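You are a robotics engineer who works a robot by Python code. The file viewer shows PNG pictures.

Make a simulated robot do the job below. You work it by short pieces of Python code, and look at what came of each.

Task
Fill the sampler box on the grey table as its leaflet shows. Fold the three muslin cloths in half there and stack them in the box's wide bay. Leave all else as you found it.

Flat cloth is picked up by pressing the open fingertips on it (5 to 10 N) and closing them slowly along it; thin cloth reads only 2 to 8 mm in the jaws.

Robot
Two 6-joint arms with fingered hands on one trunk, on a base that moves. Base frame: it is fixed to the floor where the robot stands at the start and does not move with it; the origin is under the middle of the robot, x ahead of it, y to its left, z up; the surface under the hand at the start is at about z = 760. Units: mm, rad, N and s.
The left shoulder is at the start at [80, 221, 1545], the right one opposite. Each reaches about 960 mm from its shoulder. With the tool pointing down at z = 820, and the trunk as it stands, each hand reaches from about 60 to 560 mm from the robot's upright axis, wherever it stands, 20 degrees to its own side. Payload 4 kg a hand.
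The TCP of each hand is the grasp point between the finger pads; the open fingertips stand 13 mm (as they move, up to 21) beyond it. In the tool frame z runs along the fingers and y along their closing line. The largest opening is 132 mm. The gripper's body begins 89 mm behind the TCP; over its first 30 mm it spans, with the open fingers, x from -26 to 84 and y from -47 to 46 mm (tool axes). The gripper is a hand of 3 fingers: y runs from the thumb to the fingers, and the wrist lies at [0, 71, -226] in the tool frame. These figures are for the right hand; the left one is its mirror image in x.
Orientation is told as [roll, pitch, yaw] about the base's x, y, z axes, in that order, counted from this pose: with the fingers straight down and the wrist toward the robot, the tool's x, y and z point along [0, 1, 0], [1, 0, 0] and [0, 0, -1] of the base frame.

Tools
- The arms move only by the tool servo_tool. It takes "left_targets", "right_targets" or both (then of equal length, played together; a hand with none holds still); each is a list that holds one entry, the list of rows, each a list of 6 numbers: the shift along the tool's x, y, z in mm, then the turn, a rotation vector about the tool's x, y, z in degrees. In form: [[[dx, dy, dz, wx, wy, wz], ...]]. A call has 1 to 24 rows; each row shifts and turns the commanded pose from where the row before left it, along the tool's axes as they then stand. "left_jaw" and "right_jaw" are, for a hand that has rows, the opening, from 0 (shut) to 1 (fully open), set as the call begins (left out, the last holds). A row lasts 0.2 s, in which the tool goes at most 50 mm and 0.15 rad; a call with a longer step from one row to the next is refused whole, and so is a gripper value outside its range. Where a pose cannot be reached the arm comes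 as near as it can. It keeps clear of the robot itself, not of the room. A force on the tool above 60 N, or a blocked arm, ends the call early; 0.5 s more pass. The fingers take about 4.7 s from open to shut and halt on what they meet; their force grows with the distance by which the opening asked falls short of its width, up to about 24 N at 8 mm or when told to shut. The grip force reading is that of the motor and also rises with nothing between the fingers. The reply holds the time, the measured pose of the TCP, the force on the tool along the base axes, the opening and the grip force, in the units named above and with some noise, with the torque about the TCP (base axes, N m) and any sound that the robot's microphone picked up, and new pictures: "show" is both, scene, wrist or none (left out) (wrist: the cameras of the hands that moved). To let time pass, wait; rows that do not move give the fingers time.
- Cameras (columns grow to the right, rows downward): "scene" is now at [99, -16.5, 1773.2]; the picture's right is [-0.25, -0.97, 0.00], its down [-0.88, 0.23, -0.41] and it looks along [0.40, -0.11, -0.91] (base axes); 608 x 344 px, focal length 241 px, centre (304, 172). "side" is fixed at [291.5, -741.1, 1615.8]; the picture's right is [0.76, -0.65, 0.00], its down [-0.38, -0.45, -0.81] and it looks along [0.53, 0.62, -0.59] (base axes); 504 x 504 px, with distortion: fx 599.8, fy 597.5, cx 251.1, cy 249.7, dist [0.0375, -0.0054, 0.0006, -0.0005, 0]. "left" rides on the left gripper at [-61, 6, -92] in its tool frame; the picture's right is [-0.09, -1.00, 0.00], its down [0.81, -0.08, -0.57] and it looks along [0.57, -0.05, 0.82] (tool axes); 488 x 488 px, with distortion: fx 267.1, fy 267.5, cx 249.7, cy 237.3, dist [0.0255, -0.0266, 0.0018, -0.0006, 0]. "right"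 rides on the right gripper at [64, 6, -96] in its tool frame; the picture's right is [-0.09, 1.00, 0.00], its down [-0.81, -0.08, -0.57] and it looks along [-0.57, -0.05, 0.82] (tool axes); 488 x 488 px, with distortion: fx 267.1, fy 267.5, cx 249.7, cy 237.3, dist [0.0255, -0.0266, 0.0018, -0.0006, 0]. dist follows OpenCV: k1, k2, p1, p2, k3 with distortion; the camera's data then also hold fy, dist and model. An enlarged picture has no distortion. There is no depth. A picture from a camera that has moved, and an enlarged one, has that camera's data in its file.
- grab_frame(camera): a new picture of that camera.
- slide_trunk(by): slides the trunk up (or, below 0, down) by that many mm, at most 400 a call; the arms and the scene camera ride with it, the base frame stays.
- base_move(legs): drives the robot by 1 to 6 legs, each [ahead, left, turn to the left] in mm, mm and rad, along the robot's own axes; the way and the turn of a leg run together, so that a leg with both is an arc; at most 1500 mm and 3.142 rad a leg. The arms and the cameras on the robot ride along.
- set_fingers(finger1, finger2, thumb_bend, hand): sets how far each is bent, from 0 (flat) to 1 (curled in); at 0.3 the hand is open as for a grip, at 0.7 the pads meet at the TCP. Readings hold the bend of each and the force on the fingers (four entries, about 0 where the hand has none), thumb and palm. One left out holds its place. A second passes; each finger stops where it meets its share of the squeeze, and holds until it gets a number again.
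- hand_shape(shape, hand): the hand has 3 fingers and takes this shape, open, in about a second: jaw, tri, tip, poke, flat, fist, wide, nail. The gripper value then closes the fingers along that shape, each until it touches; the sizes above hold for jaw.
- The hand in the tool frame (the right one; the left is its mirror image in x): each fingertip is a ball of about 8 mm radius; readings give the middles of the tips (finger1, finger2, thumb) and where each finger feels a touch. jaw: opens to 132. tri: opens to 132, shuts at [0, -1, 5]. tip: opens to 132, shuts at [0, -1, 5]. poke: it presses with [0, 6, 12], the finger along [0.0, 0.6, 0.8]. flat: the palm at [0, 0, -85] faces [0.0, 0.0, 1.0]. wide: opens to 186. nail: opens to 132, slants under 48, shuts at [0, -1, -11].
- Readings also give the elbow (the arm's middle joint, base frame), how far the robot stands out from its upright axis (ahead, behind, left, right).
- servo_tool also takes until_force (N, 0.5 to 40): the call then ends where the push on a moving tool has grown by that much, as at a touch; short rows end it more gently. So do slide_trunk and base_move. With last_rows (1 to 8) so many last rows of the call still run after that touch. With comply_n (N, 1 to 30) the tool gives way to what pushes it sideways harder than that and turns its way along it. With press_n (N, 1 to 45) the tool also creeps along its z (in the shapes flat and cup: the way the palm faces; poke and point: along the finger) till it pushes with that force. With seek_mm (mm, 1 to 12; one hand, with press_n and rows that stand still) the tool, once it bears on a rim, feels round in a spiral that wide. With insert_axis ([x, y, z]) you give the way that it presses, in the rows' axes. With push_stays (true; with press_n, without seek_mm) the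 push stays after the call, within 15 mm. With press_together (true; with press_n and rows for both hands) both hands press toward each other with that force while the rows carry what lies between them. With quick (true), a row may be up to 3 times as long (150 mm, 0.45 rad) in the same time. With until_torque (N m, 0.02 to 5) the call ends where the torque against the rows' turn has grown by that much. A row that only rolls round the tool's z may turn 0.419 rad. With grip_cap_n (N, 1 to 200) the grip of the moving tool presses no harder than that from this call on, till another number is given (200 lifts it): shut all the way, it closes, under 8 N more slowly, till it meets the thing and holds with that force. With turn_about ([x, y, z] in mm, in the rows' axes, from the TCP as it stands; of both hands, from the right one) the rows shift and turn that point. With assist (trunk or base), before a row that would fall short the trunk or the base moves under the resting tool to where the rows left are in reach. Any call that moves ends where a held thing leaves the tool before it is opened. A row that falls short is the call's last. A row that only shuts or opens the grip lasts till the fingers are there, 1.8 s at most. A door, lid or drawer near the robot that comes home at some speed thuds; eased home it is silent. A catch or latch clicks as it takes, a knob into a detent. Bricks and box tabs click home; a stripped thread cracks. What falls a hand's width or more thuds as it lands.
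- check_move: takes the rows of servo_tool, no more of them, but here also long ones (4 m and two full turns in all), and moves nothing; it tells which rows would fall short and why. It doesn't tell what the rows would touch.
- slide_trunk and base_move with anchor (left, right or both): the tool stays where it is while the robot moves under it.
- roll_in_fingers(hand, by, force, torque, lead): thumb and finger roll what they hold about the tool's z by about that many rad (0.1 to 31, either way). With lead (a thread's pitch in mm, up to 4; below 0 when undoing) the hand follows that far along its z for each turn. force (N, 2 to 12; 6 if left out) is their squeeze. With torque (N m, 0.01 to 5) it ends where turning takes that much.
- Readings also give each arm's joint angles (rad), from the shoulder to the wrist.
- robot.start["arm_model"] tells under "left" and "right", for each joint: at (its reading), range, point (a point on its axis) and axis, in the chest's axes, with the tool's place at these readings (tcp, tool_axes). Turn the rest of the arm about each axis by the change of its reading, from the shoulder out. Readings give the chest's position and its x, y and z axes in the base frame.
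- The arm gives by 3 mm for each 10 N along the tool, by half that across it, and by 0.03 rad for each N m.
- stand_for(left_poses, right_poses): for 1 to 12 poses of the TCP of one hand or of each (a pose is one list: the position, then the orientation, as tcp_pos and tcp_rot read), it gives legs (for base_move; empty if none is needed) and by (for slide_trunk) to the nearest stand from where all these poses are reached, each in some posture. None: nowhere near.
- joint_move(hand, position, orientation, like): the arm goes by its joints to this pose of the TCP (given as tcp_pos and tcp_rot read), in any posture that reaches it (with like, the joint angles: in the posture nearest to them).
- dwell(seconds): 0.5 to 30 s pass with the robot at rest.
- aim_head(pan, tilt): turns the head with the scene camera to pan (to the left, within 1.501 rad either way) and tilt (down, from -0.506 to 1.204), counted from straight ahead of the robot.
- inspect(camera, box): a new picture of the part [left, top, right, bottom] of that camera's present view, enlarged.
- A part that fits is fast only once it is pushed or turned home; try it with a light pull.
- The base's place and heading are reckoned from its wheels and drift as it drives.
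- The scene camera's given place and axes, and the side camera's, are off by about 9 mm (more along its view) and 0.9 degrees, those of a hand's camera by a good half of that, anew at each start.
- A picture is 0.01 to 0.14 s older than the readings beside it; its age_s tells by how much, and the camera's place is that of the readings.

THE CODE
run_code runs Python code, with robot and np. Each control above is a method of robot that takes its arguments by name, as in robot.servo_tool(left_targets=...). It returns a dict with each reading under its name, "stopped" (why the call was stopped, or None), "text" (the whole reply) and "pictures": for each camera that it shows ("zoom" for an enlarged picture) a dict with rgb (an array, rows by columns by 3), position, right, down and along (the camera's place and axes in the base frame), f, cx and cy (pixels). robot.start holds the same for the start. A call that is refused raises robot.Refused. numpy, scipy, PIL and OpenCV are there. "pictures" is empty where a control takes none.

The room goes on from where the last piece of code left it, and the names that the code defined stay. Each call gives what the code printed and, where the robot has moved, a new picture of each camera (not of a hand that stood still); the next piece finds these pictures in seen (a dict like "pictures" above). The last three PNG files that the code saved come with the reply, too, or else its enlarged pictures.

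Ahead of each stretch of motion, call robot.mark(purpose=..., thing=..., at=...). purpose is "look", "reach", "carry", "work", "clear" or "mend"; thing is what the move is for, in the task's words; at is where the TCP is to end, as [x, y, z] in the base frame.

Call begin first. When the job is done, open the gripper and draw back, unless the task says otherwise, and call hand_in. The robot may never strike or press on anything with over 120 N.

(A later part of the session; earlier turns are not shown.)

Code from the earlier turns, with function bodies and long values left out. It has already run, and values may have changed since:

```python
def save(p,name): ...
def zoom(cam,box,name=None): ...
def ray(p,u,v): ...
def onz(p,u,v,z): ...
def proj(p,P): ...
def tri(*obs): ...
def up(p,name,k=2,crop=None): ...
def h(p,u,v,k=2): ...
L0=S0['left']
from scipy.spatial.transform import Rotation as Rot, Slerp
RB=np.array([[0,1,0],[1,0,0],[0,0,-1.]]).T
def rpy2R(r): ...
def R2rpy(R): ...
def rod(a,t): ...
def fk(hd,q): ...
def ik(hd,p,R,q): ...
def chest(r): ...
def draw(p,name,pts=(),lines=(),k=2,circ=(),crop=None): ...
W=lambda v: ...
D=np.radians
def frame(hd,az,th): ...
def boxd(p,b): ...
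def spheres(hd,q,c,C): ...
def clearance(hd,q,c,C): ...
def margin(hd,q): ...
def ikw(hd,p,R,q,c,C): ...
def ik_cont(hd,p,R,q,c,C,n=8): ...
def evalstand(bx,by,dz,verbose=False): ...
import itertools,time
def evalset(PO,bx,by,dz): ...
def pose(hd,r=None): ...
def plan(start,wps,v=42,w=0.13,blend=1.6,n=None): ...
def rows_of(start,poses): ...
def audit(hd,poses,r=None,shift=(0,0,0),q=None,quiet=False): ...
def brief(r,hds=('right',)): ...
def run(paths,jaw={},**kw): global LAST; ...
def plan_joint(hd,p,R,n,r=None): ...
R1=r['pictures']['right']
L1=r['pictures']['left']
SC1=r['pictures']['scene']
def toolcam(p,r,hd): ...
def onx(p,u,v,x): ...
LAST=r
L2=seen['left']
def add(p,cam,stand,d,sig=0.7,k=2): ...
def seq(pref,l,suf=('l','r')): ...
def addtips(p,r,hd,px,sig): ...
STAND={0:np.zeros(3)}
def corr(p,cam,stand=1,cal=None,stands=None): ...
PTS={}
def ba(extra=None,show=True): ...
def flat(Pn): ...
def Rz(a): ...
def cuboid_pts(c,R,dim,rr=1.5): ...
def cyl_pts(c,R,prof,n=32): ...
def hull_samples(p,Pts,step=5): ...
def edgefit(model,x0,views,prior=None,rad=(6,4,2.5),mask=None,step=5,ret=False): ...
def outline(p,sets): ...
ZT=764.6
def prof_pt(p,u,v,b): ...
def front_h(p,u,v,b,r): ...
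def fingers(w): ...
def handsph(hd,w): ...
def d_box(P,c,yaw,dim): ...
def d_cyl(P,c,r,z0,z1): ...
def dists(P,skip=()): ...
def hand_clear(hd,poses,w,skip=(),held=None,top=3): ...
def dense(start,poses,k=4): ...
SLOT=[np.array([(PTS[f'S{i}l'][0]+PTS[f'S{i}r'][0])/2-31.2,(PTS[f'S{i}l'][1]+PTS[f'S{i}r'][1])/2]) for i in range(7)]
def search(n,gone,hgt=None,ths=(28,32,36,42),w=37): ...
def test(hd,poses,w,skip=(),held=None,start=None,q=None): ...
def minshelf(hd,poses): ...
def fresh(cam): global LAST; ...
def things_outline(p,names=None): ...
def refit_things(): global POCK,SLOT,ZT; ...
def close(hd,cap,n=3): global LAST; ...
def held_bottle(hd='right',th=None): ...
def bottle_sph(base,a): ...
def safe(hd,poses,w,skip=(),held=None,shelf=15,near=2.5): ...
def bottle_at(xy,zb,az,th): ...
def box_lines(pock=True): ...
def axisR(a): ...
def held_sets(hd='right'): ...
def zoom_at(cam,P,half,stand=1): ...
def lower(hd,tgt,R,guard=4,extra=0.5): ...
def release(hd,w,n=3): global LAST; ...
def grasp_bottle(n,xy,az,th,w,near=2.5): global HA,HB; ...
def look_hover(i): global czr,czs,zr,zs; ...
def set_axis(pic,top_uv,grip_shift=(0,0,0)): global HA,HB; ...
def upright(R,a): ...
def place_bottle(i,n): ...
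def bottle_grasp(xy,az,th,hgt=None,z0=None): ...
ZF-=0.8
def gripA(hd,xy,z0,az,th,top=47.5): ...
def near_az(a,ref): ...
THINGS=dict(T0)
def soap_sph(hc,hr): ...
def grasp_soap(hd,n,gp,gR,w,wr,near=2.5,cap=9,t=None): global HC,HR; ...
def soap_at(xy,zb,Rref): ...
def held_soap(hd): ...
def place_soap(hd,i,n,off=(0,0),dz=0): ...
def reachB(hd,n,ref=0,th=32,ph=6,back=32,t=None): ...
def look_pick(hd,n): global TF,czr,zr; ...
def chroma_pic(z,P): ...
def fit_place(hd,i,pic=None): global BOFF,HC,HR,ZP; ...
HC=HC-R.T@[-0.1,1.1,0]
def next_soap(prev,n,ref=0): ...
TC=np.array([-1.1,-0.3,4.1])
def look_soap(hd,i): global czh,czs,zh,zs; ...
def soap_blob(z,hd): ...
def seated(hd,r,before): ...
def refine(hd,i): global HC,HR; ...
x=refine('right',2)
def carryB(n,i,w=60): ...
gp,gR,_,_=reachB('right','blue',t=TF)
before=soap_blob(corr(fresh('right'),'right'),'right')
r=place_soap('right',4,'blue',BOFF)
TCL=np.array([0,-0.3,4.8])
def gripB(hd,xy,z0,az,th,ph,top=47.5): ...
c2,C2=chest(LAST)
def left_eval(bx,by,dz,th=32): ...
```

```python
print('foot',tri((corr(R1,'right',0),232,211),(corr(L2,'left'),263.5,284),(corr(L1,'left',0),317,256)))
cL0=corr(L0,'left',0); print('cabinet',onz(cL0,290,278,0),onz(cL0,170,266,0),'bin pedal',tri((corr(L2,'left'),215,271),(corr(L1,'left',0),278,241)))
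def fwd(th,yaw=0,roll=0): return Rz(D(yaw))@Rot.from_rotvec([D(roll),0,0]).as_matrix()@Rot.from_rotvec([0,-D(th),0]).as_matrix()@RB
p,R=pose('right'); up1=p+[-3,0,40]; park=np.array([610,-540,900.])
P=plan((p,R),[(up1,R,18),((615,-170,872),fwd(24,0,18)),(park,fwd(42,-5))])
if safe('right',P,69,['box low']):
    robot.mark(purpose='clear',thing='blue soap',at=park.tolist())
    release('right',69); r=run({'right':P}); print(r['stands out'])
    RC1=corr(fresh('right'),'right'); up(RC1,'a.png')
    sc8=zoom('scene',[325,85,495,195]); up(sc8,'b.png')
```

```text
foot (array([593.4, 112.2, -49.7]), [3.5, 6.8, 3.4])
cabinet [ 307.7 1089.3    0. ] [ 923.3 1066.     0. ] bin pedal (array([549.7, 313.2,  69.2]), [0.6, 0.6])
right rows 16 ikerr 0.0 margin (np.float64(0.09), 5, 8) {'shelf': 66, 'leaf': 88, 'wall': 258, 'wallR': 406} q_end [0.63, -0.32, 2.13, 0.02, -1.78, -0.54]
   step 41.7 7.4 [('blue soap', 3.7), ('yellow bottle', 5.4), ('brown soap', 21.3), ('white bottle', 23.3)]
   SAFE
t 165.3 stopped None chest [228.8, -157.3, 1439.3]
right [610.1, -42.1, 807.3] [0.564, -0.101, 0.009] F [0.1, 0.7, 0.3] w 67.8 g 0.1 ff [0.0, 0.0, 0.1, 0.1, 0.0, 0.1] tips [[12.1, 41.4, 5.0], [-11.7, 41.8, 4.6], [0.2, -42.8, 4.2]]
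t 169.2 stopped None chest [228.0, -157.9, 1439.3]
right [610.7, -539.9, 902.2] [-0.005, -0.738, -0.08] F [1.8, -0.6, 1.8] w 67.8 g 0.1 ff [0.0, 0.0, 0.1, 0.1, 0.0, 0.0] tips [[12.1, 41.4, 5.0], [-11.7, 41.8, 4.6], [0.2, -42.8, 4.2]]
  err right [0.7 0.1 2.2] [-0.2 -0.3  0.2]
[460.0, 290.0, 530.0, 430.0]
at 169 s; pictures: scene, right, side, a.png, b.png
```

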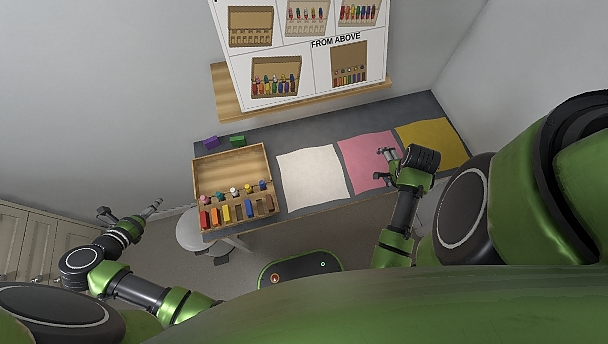

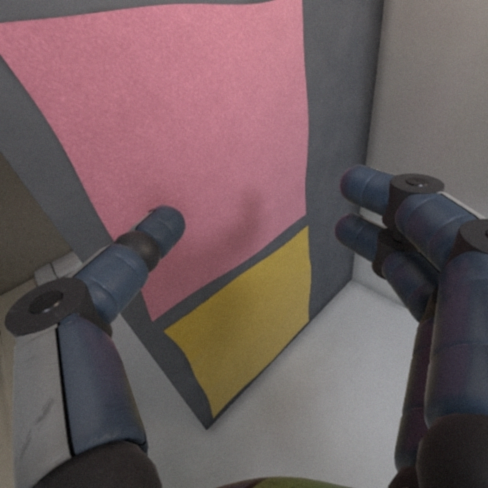

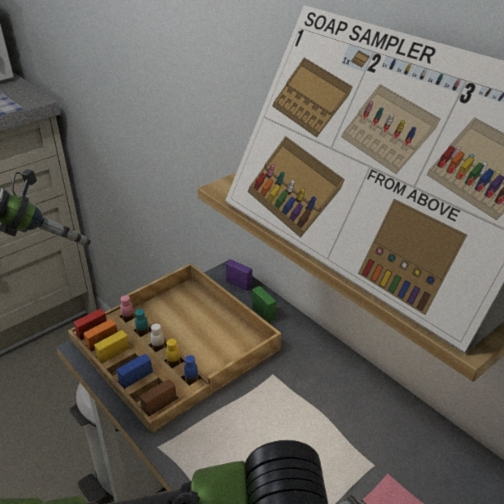

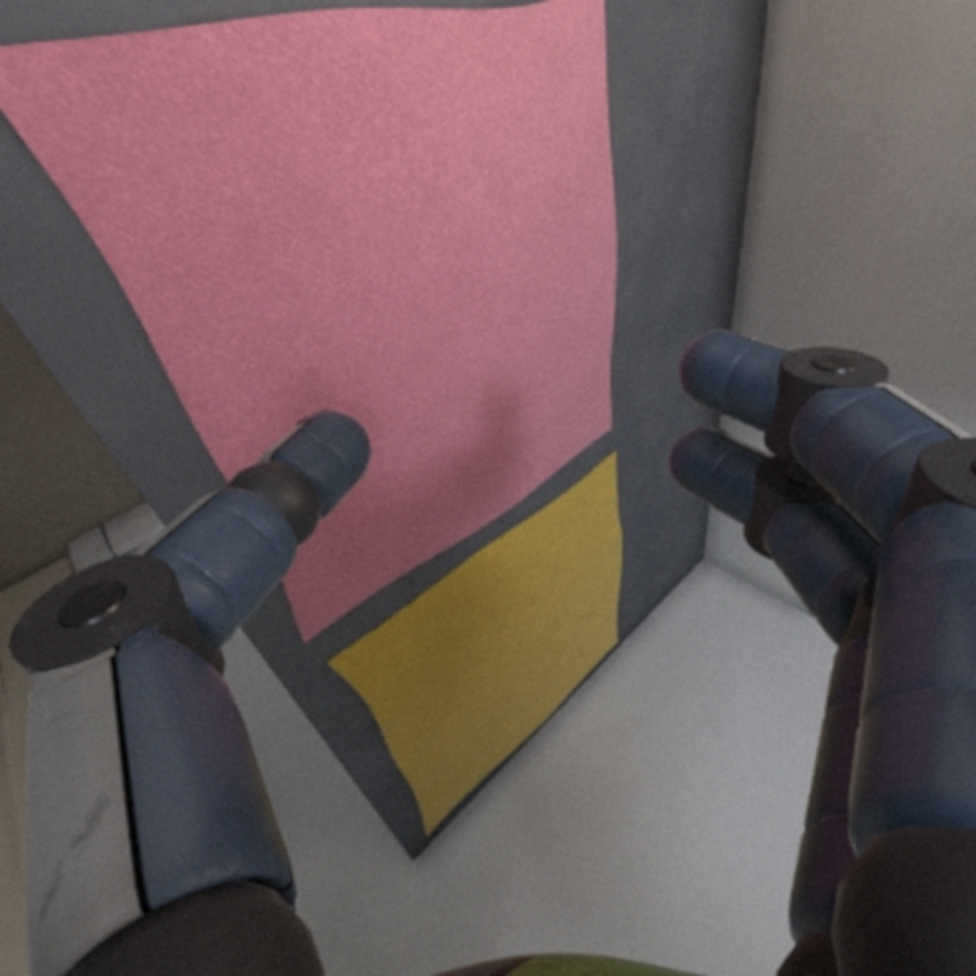

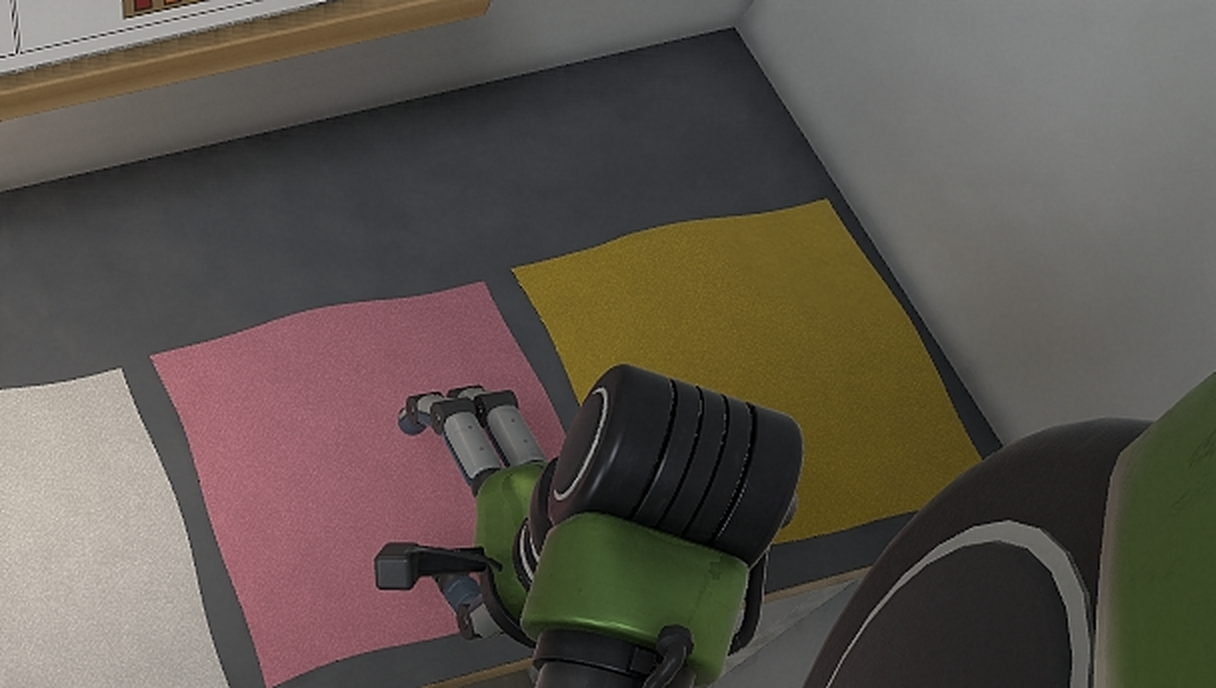

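```python
zf=zoom('scene',[165,195,365,305]); up(zf,'a.png'); czf=corr(zf,'scene')
zl=zoom('left',[150,130,400,410]); up(zl,'b.png'); czl=corr(zl,'left')
cR1=corr(R1,'right',0)
print('button',tri((cR1,222.5,336),(corr(SC1,'scene',0),276.5,279)),'led',tri((cR1,304,331),(corr(SC1,'scene',0),322,265.5)))
for z in(50,150,250): print(z,[onz(cR1,u,v,z)[:2] for u,v in((265,293),(193,360),(343,360),(205,313))])
```

```text
button (array([152.6, 136.7, 256.4]), [1.3, 1.3]) led (array([ 153.2, -133.9,  253.8]), [1.2, 1.2])
50 [array([242. , -11.8]), array([-11.1, 303.1]), array([ -40.5, -299.9]), array([176.5, 239.7])]
150 [array([262.5, -13.6]), array([ 32.7, 272.4]), array([   6. , -275.2]), array([203. , 214.8])]
250 [array([283. , -15.3]), array([ 76.5, 241.7]), array([  52.5, -250.4]), array([229.6, 189.9])]
at 169 s; pictures: a.png, b.png
```

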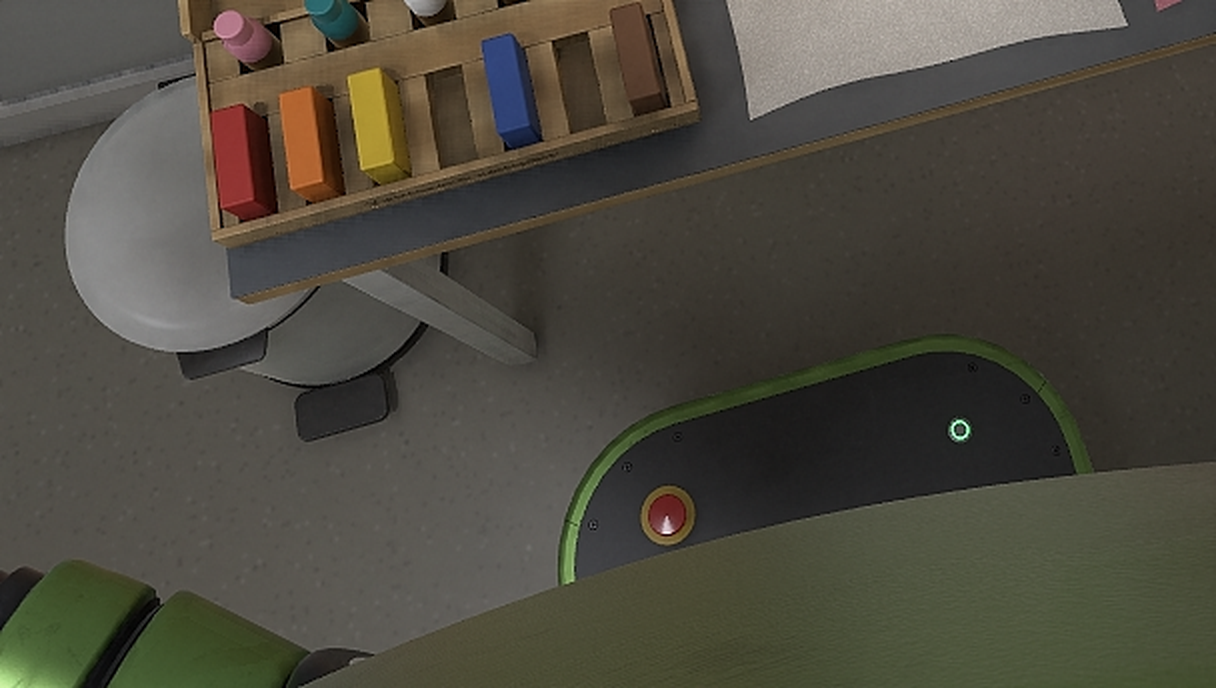

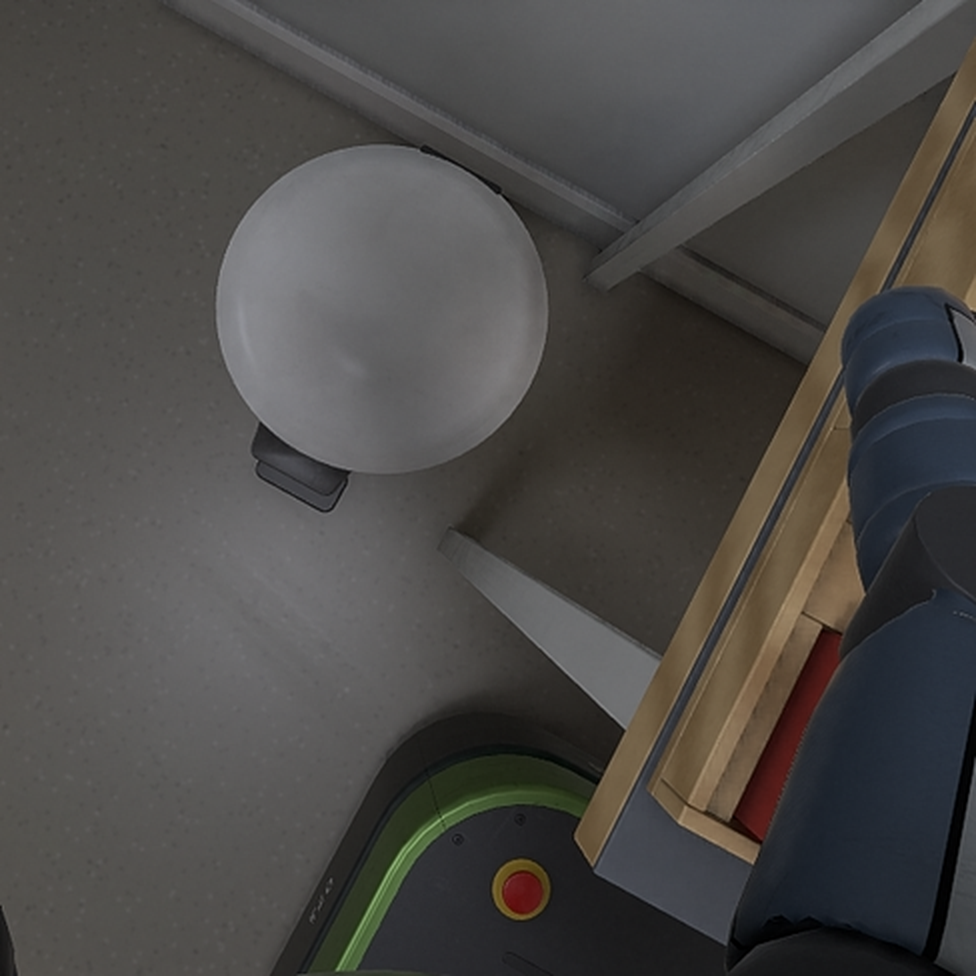

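```python
print('pedal near right',tri(h(czf,387,420),h(czl,328,513)),onz(czf,387/2,420/2,25),'near left',onz(czf,302/2,441/2,25))
print('foot',tri(h(czf,528,364),h(czl,438,549)),onz(czf,528/2,364/2,0),onz(czf,537/2,345/2,0))
print('lid tab',tri(h(czf,265,358),h(czl,330,497)))
print('base top outline',[onz(czf,u/2,v/2,245)[:2]-[228.8,-156.2] for u,v in((800,372),(660,412),(590,465),(560,540),(950,334),(1045,380))])
print('bumper',[onz(czl,u/2,v/2,80)[:2]-[228.8,-156.2] for u,v in((480,712),(420,730),(385,770),(300,925),(600,755))])
```

```text
pedal near right (array([555.7, 259.2,  42. ]), [0.7, 0.7]) [557.  263.7  25. ] near left [560.1 352.1  25. ]
foot (array([579.6, 124. , -36.3]), [3.9, 3.9]) [576.7 115.3   0. ] [593.5 102.4   0. ]
lid tab (array([586. , 268.9, 357.9]), [0.5, 0.5])
base top outline [array([236.6, -10.6]), array([237., 121.]), array([210.1, 191.2]), array([156.9, 228.6]), array([ 231.9, -153.4]), array([ 169.9, -225.4])]
bumper [array([227.9, 181.4]), array([183.6, 227.1]), array([132.7, 239.6]), array([-36.3, 242.4]), array([247.9,  51.5])]
at 169 s; pictures: none, as the robot has not moved
```

```python
print(left_eval(258,95,-105))
robot.mark(purpose='reach',thing='green soap',at=[915,-47,802])
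r=robot.base_move(legs=[[29,252,0.003]]); LAST=r; brief(r,('right','left')); print(r['robot x, y, heading'],r['stands out'])
sc9=zoom('scene',[280,150,450,255]); up(sc9,'a.png')
```

```text
[(0.59, 38.0, 31.0), (1.5, 0.1), (0.81, 13.0, 88.0), (1.35, 0.23)]
t 171.5 stopped None chest [259.3, 86.2, 1439.2]
right [644.6, -293.6, 902.7] [-0.009, -0.738, -0.073] F [1.8, -1.1, 1.0] w 67.8 g 0.0 ff [0.1, 0.0, 0.0, 0.0, 0.0, 0.0] tips [[12.1, 41.4, 5.0], [-11.7, 41.8, 4.6], [0.2, -42.8, 4.2]]
left [663.7, 527.0, 925.5] [-0.702, 0.002, 2.007] F [-1.2, -0.3, -1.0] w 131.9 g 0.1 ff [0.1, 0.1, 0.0, 0.0, 0.0, 0.0] tips [[-12.3, 73.8, 4.6], [11.8, 73.8, 4.6], [-0.1, -74.9, 3.9]]
[256.1, 83.8, 0.005] [460.0, 290.0, 530.0, 420.0]
at 172 s; pictures: scene, right, left, side, a.png
```

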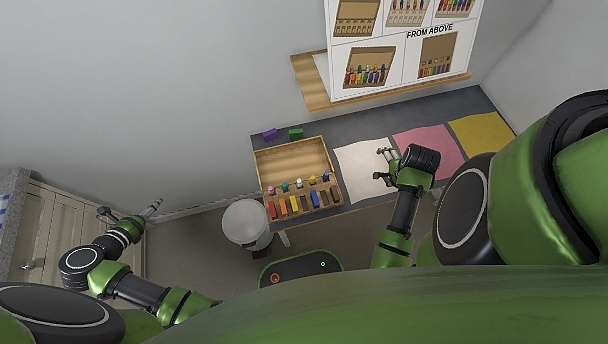

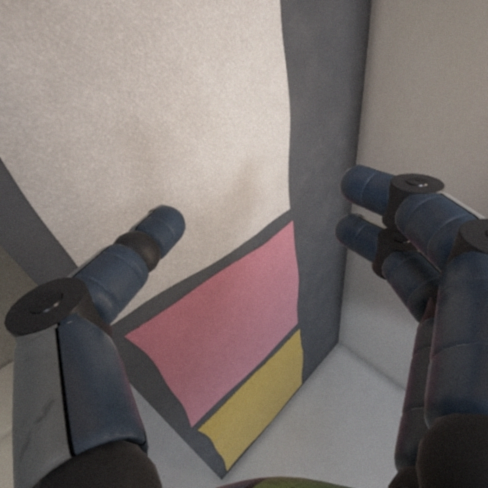

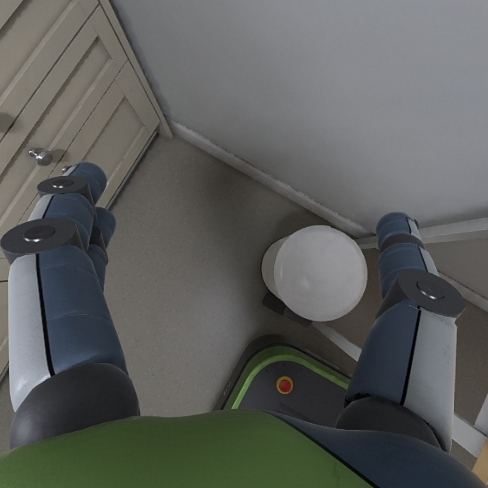

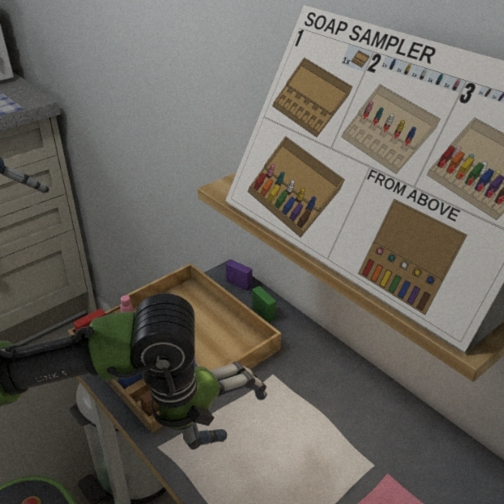

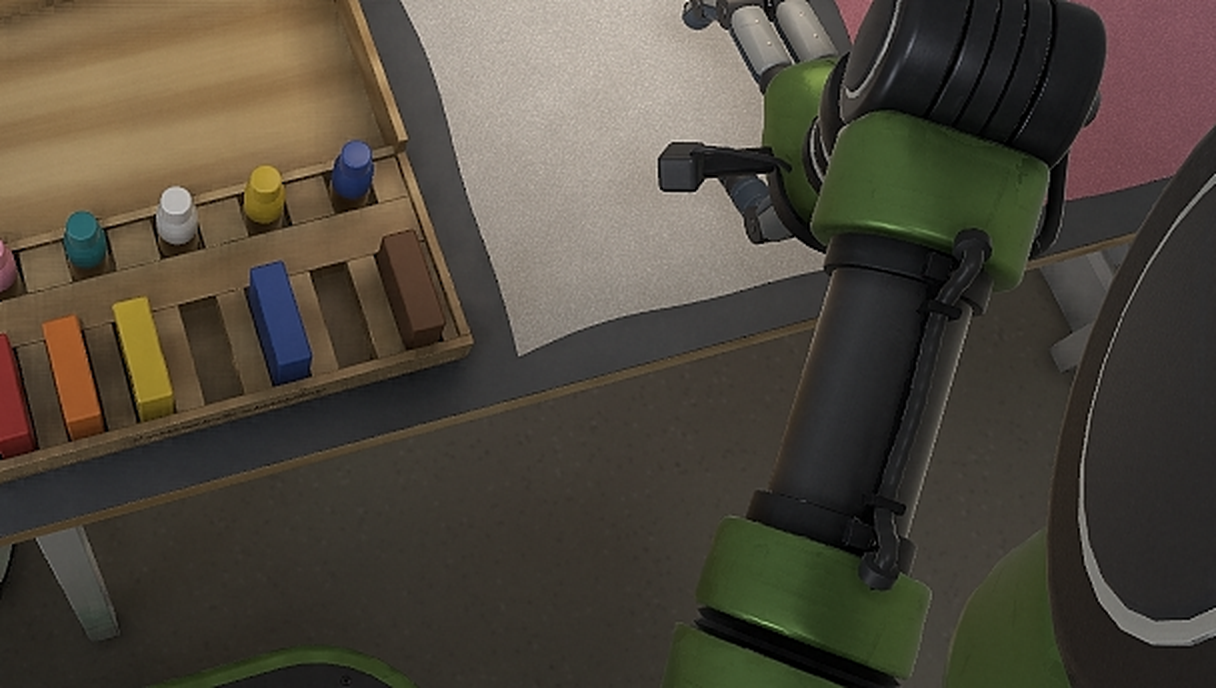

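```python
sc10=zoom('scene',[225,118,425,231]); c_=corr(sc10,'scene',1)
draw(c_,'a.png',pts=[PTS[k] for k in('FLt','FRt','NLt','NRt','wNL','wFL','tFL','tNL','wFR','pFL','S3l','S3r','S5l','S5r','HLo','HRo')])
for k in('FLt','FRt','NLt','NRt','wNL','wFL','tFL','tNL','wFR','pFL','S3l','S3r','S5l','S5r','HLo','HRo'): print(k,((proj(c_,PTS[k])[0]+.5)*2-.5).round(),end='; ')
up(sc10,'b.png')
```

```text
FLt [174. 204.]; FRt [592. 107.]; NLt [268. 639.]; NRt [731. 516.]; wNL [772. 528.]; wFL [661. 192.]; tFL [158. 107.]; tNL [280. 698.]; wFR [992. 120.]; pFL [1018.  108.]; S3l [456. 481.]; S3r [491. 472.]; S5l [578. 449.]; S5r [612. 440.]; HLo [222. 439.]; HRo [670. 327.];
at 172 s; pictures: a.png, b.png
```

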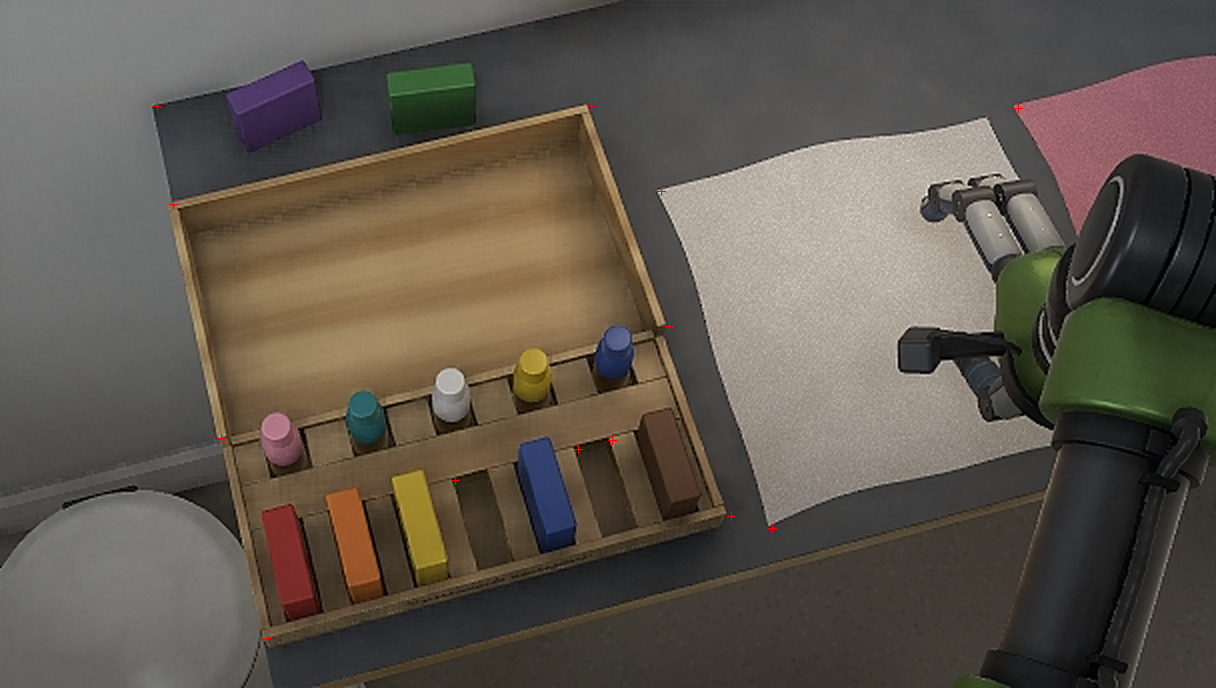

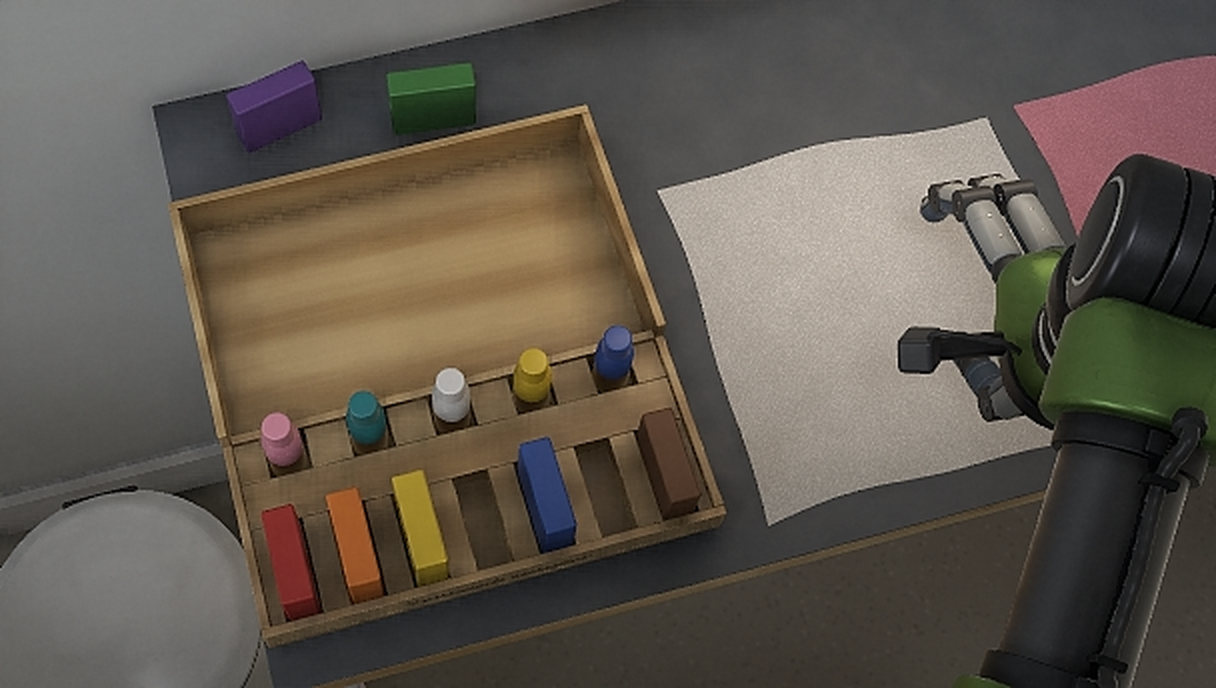

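```python
STAND[2]=np.zeros(3)
add(sc10,'scene',2,{'FLt':(170,203),'FRt':(587,105),'NLt':(264,636),'NRt':(725,513),'wNL':(768,525),'wFL':(657,191),'tFL':(153,106),'wFR':(988,118),'pFL':(1014,106),'S3l':(452,479),'S3r':(487,470),'S5l':(574,448),'S5r':(608,439),'HLo':(218,438),'HRo':(665,325)},0.7)
ba(flat); refit_things(); ZF=ZT+6
STD=2
def SW():
    S=STAND.get(STD,np.zeros(3)); return Rz(S[2]/1000),np.array([S[0],S[1],0.])
def pose(hd,r=None):
    r=r or LAST; Z,t=SW(); return Z@np.array(r[hd+'_tcp_pos'],float)+t,Z@rpy2R(r[hd+'_tcp_rot'])
def chest(r):
    Z,t=SW(); return Z@np.array(r['chest position'],float)+t,Z@np.array(r['chest axes'],float).T
def toolcam(p,r,hd):
    P,R=np.array(r[hd+'_tcp_pos'],float),rpy2R(r[hd+'_tcp_rot']); return dict(p,position=R.T@(p['position']-P),right=R.T@p['right'],down=R.T@p['down'],along=R.T@p['along'])
gp,gR,pre,preR=reachB('left','green',back=45)
P=plan(pose('left'),[((760,90,885),frame('left',0,38)),(pre+[-35,10,14],preR),(pre,preR,22)])
if safe('left',P,132):
    robot.mark(purpose='reach',thing='green soap',at=gp.round().tolist())
    r=run({'left':P},jaw={'left':73/132}); RD4=r
    L4=fresh('left'); c_=corr(L4,'left',2); draw(c_,'a.png',lines=things_outline(c_)+box_lines(),circ=[(pose('left')[0]+pose('left')[1]@np.array(t),8) for t in r['left_fingertips']]); up(L4,'b.png')
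```

```text
side [ -1.2  -3.3  -5.1 -11.2   0.1   3.1] +- [2.5 2.6 1.2 2.3 2.1 1.5]
scene [-2.8  3.6  4.2  1.7  2.1  8.5] +- [1.8 1.7 1.  1.5 1.7 1.2]
right [-4.1  4.6 -1.6  3.1 -6.6 -4.5] +- [0.4 0.4 0.6 1.4 1.6 1.3]
left [ -0.    3.5 -16.8  -2.1   0.7  -4.2] +- [1.2 1.  1.  3.7 4.9 2.9]
{0: array([ 3.1,  1.1, -0.6]), 2: array([-1.9, -1.5, -1.1])} rms 0.49
[(('tip', 'right', 0), np.float64(3.4)), (('tNL', 'scene', 0), np.float64(-2.7)), (('NLt', 'scene', 1), np.float64(2.0)), (('NRt', 'right', 1), np.float64(-1.7)), (('tip', 'right', 0), np.float64(-1.6)), (('tip', 'right', 0), np.float64(-1.6)), (('tip', 'right', 0), np.float64(1.2)), (('pNL', 'scene', 0), np.float64(1.2))]
green [917.1 -46.6 -96.6  59.5  19.6  57.4  -5.8] 109 0.19
purple [940.   61.7 -76.6  59.7  19.1  52.9  -1. ] 110 0.15
ZT 761.0648242874689 insert 784.0734588059091 {'pink': array([ 923.6, -506.9]), 'teal': array([ 850. , -379.5]), 'white': array([ 860.7, -186.7]), 'yellow': array([ 942.6, -210.9]), 'blue': array([ 938.3, -272.5])} [array([684.5, 108.1]), array([684.6,  54.3]), array([684.7,   0.3]), array([685. , -53.6]), array([ 685.1, -107.7])]
left rows 18 ikerr 0.0 margin (np.float64(0.46), 3, 4) {'shelf': 48, 'leaf': 113, 'wall': 73, 'wallR': 900} q_end [-0.59, 0.4, 1.05, 0.47, -0.74, 1.55]
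   step 41.6 2.3 [('box back', 18.2), ('box R', 24.8), ('purple soap', 41.1), ('green soap', 45.9)]
   SAFE
t 173.8 stopped None chest [259.0, 84.0, 1439.3]
left [694.3, 393.3, 913.4] [-0.691, 0.0, 1.875] F [-1.2, 0.4, -0.7] w 72.8 g 0.0 ff [0.0, 0.0, 0.0, 0.1, 0.0, 0.1] tips [[-12.3, 44.2, 4.9], [12.0, 45.1, 5.5], [0.0, -45.4, 3.8]]
  > left hand out of reach, approached as far as the arm can: row 5 (row 5: the arm would meet the robot's body; short by 38.0 mm and 0.035 rad)
  err left [-195.   438.3   71.8] [-5.7 -4.2 23.7]
at 174 s; pictures: scene, left, side, a.png, b.png
```

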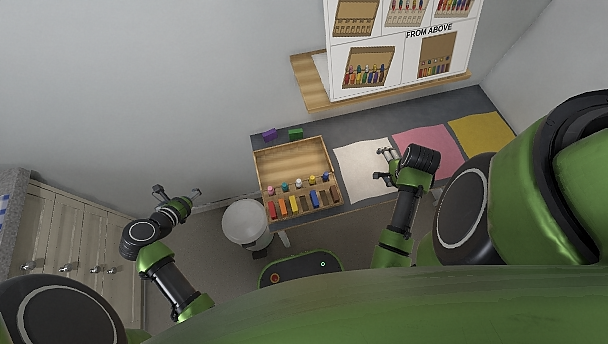

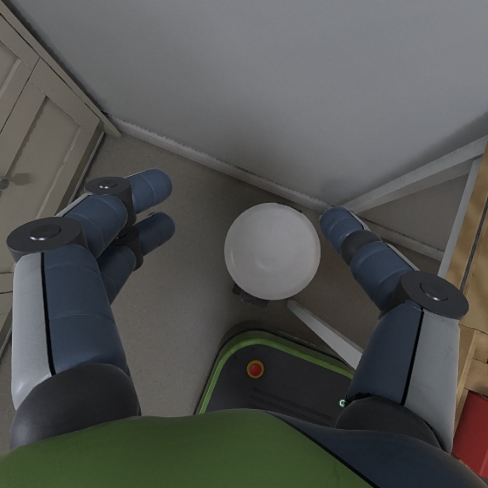

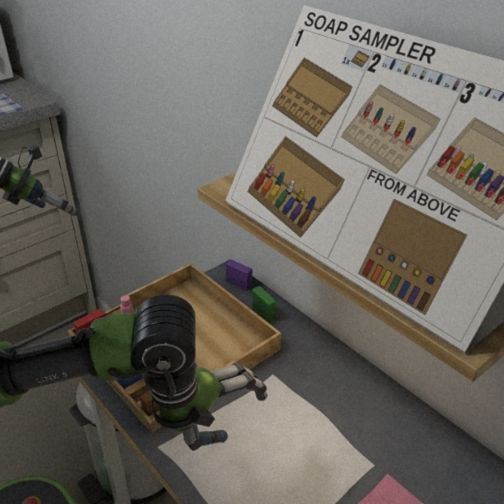

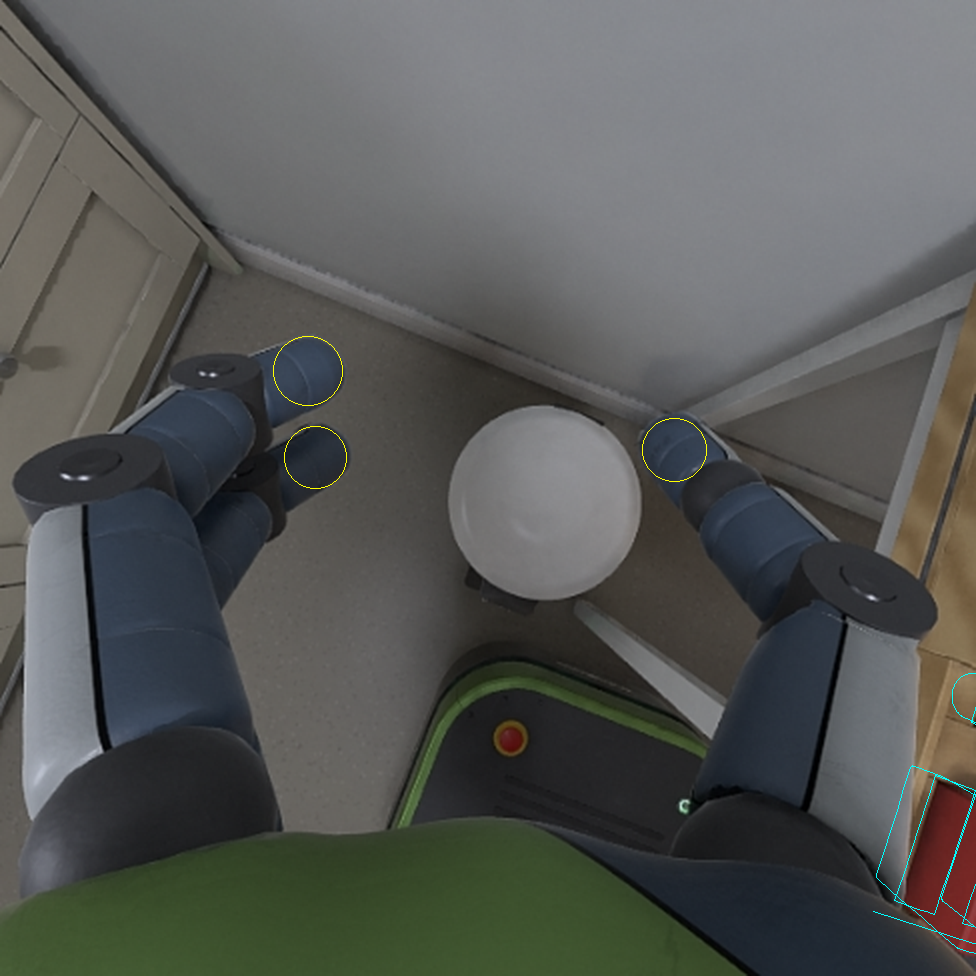

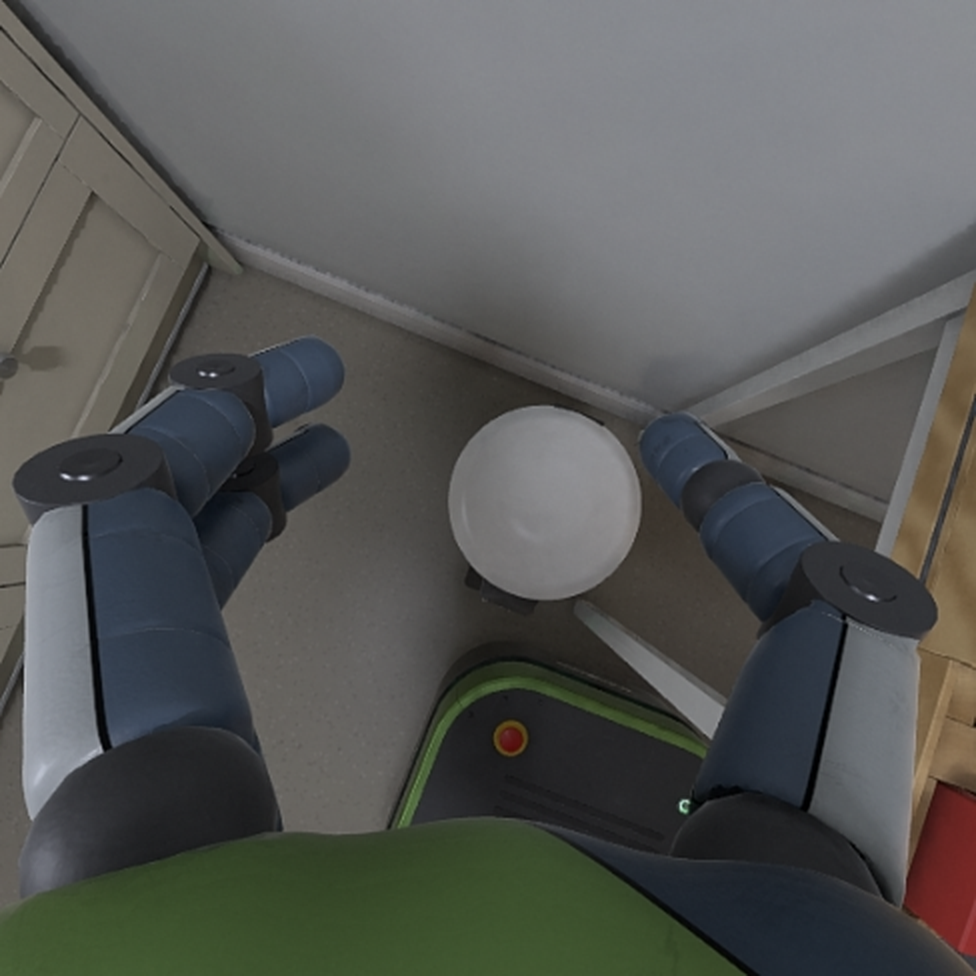

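```python
def chk(paths):
    rows={hd:rows_of(pose(hd),ps) for hd,ps in paths.items()}; N=max(len(x) for x in rows.values())
    if N>24:
        paths={hd:[ps[min(len(ps)-1,int(round(k)))] for k in np.linspace(N/24-1,N-1,24)] for hd,ps in paths.items()}; rows={hd:rows_of(pose(hd),ps) for hd,ps in paths.items()}; N=24
    for hd in rows: rows[hd]+=[[0.]*6]*(N-len(rows[hd]))
    t=robot.check_move(**{hd+'_targets':[rows[hd]] for hd in rows})['text']; ok='every row is in reach' in t
    if not ok: print('   CHECK:',t[:600])
    return ok
_safe=safe
def safe(hd,poses,w,skip=(),held=None,shelf=15,near=2.5): return _safe(hd,poses,w,skip,held,shelf,near) and chk({hd:poses})
addtips(L4,RD4,'left',[(309,372),(317,457),(673,449)],1.2)
print(LAST['left_elbow'],LAST['left_joint angles'])
P=plan(pose('left'),[((775,300,895),frame('left',8,38)),(pre+[-40,40,22],preR),(pre,preR,22)])
if safe('left',P,73):
    r=run({'left':P}); RD4=r
    L4=fresh('left'); c_=corr(L4,'left',2); draw(c_,'a.png',lines=things_outline(c_)+box_lines()); up(L4,'b.png')
```

```text
[236.0, 248.0, 1081.0] [0.515, -0.415, 0.0, 2.115, 0.862, -1.306, 1.031]
left rows 15 ikerr 0.0 margin (np.float64(0.47), 3, 0) {'shelf': 48, 'leaf': 113, 'wall': 73, 'wallR': 900} q_end [-0.59, 0.4, 1.05, 0.48, -0.74, 1.54]
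   step 41.6 3.2 [('box back', 22.3), ('green soap', 24.7), ('box R', 48.8), ('purple soap', 51.8)]
   SAFE
t 177.4 stopped None chest [260.2, 83.1, 1439.3]
left [888.9, -45.6, 841.1] [-0.628, -0.106, 1.457] F [-1.0, 0.1, -0.8] w 72.8 g 0.2 ff [0.1, 0.0, 0.0, 0.0, 0.1, 0.1] tips [[-12.3, 44.2, 4.9], [12.0, 45.1, 5.5], [0.0, -45.4, 3.8]]
  err left [-0.8 -0.9 -0.5] [ 0.1  0.  -0. ]
at 177 s; pictures: scene, left, side, a.png, b.png
```

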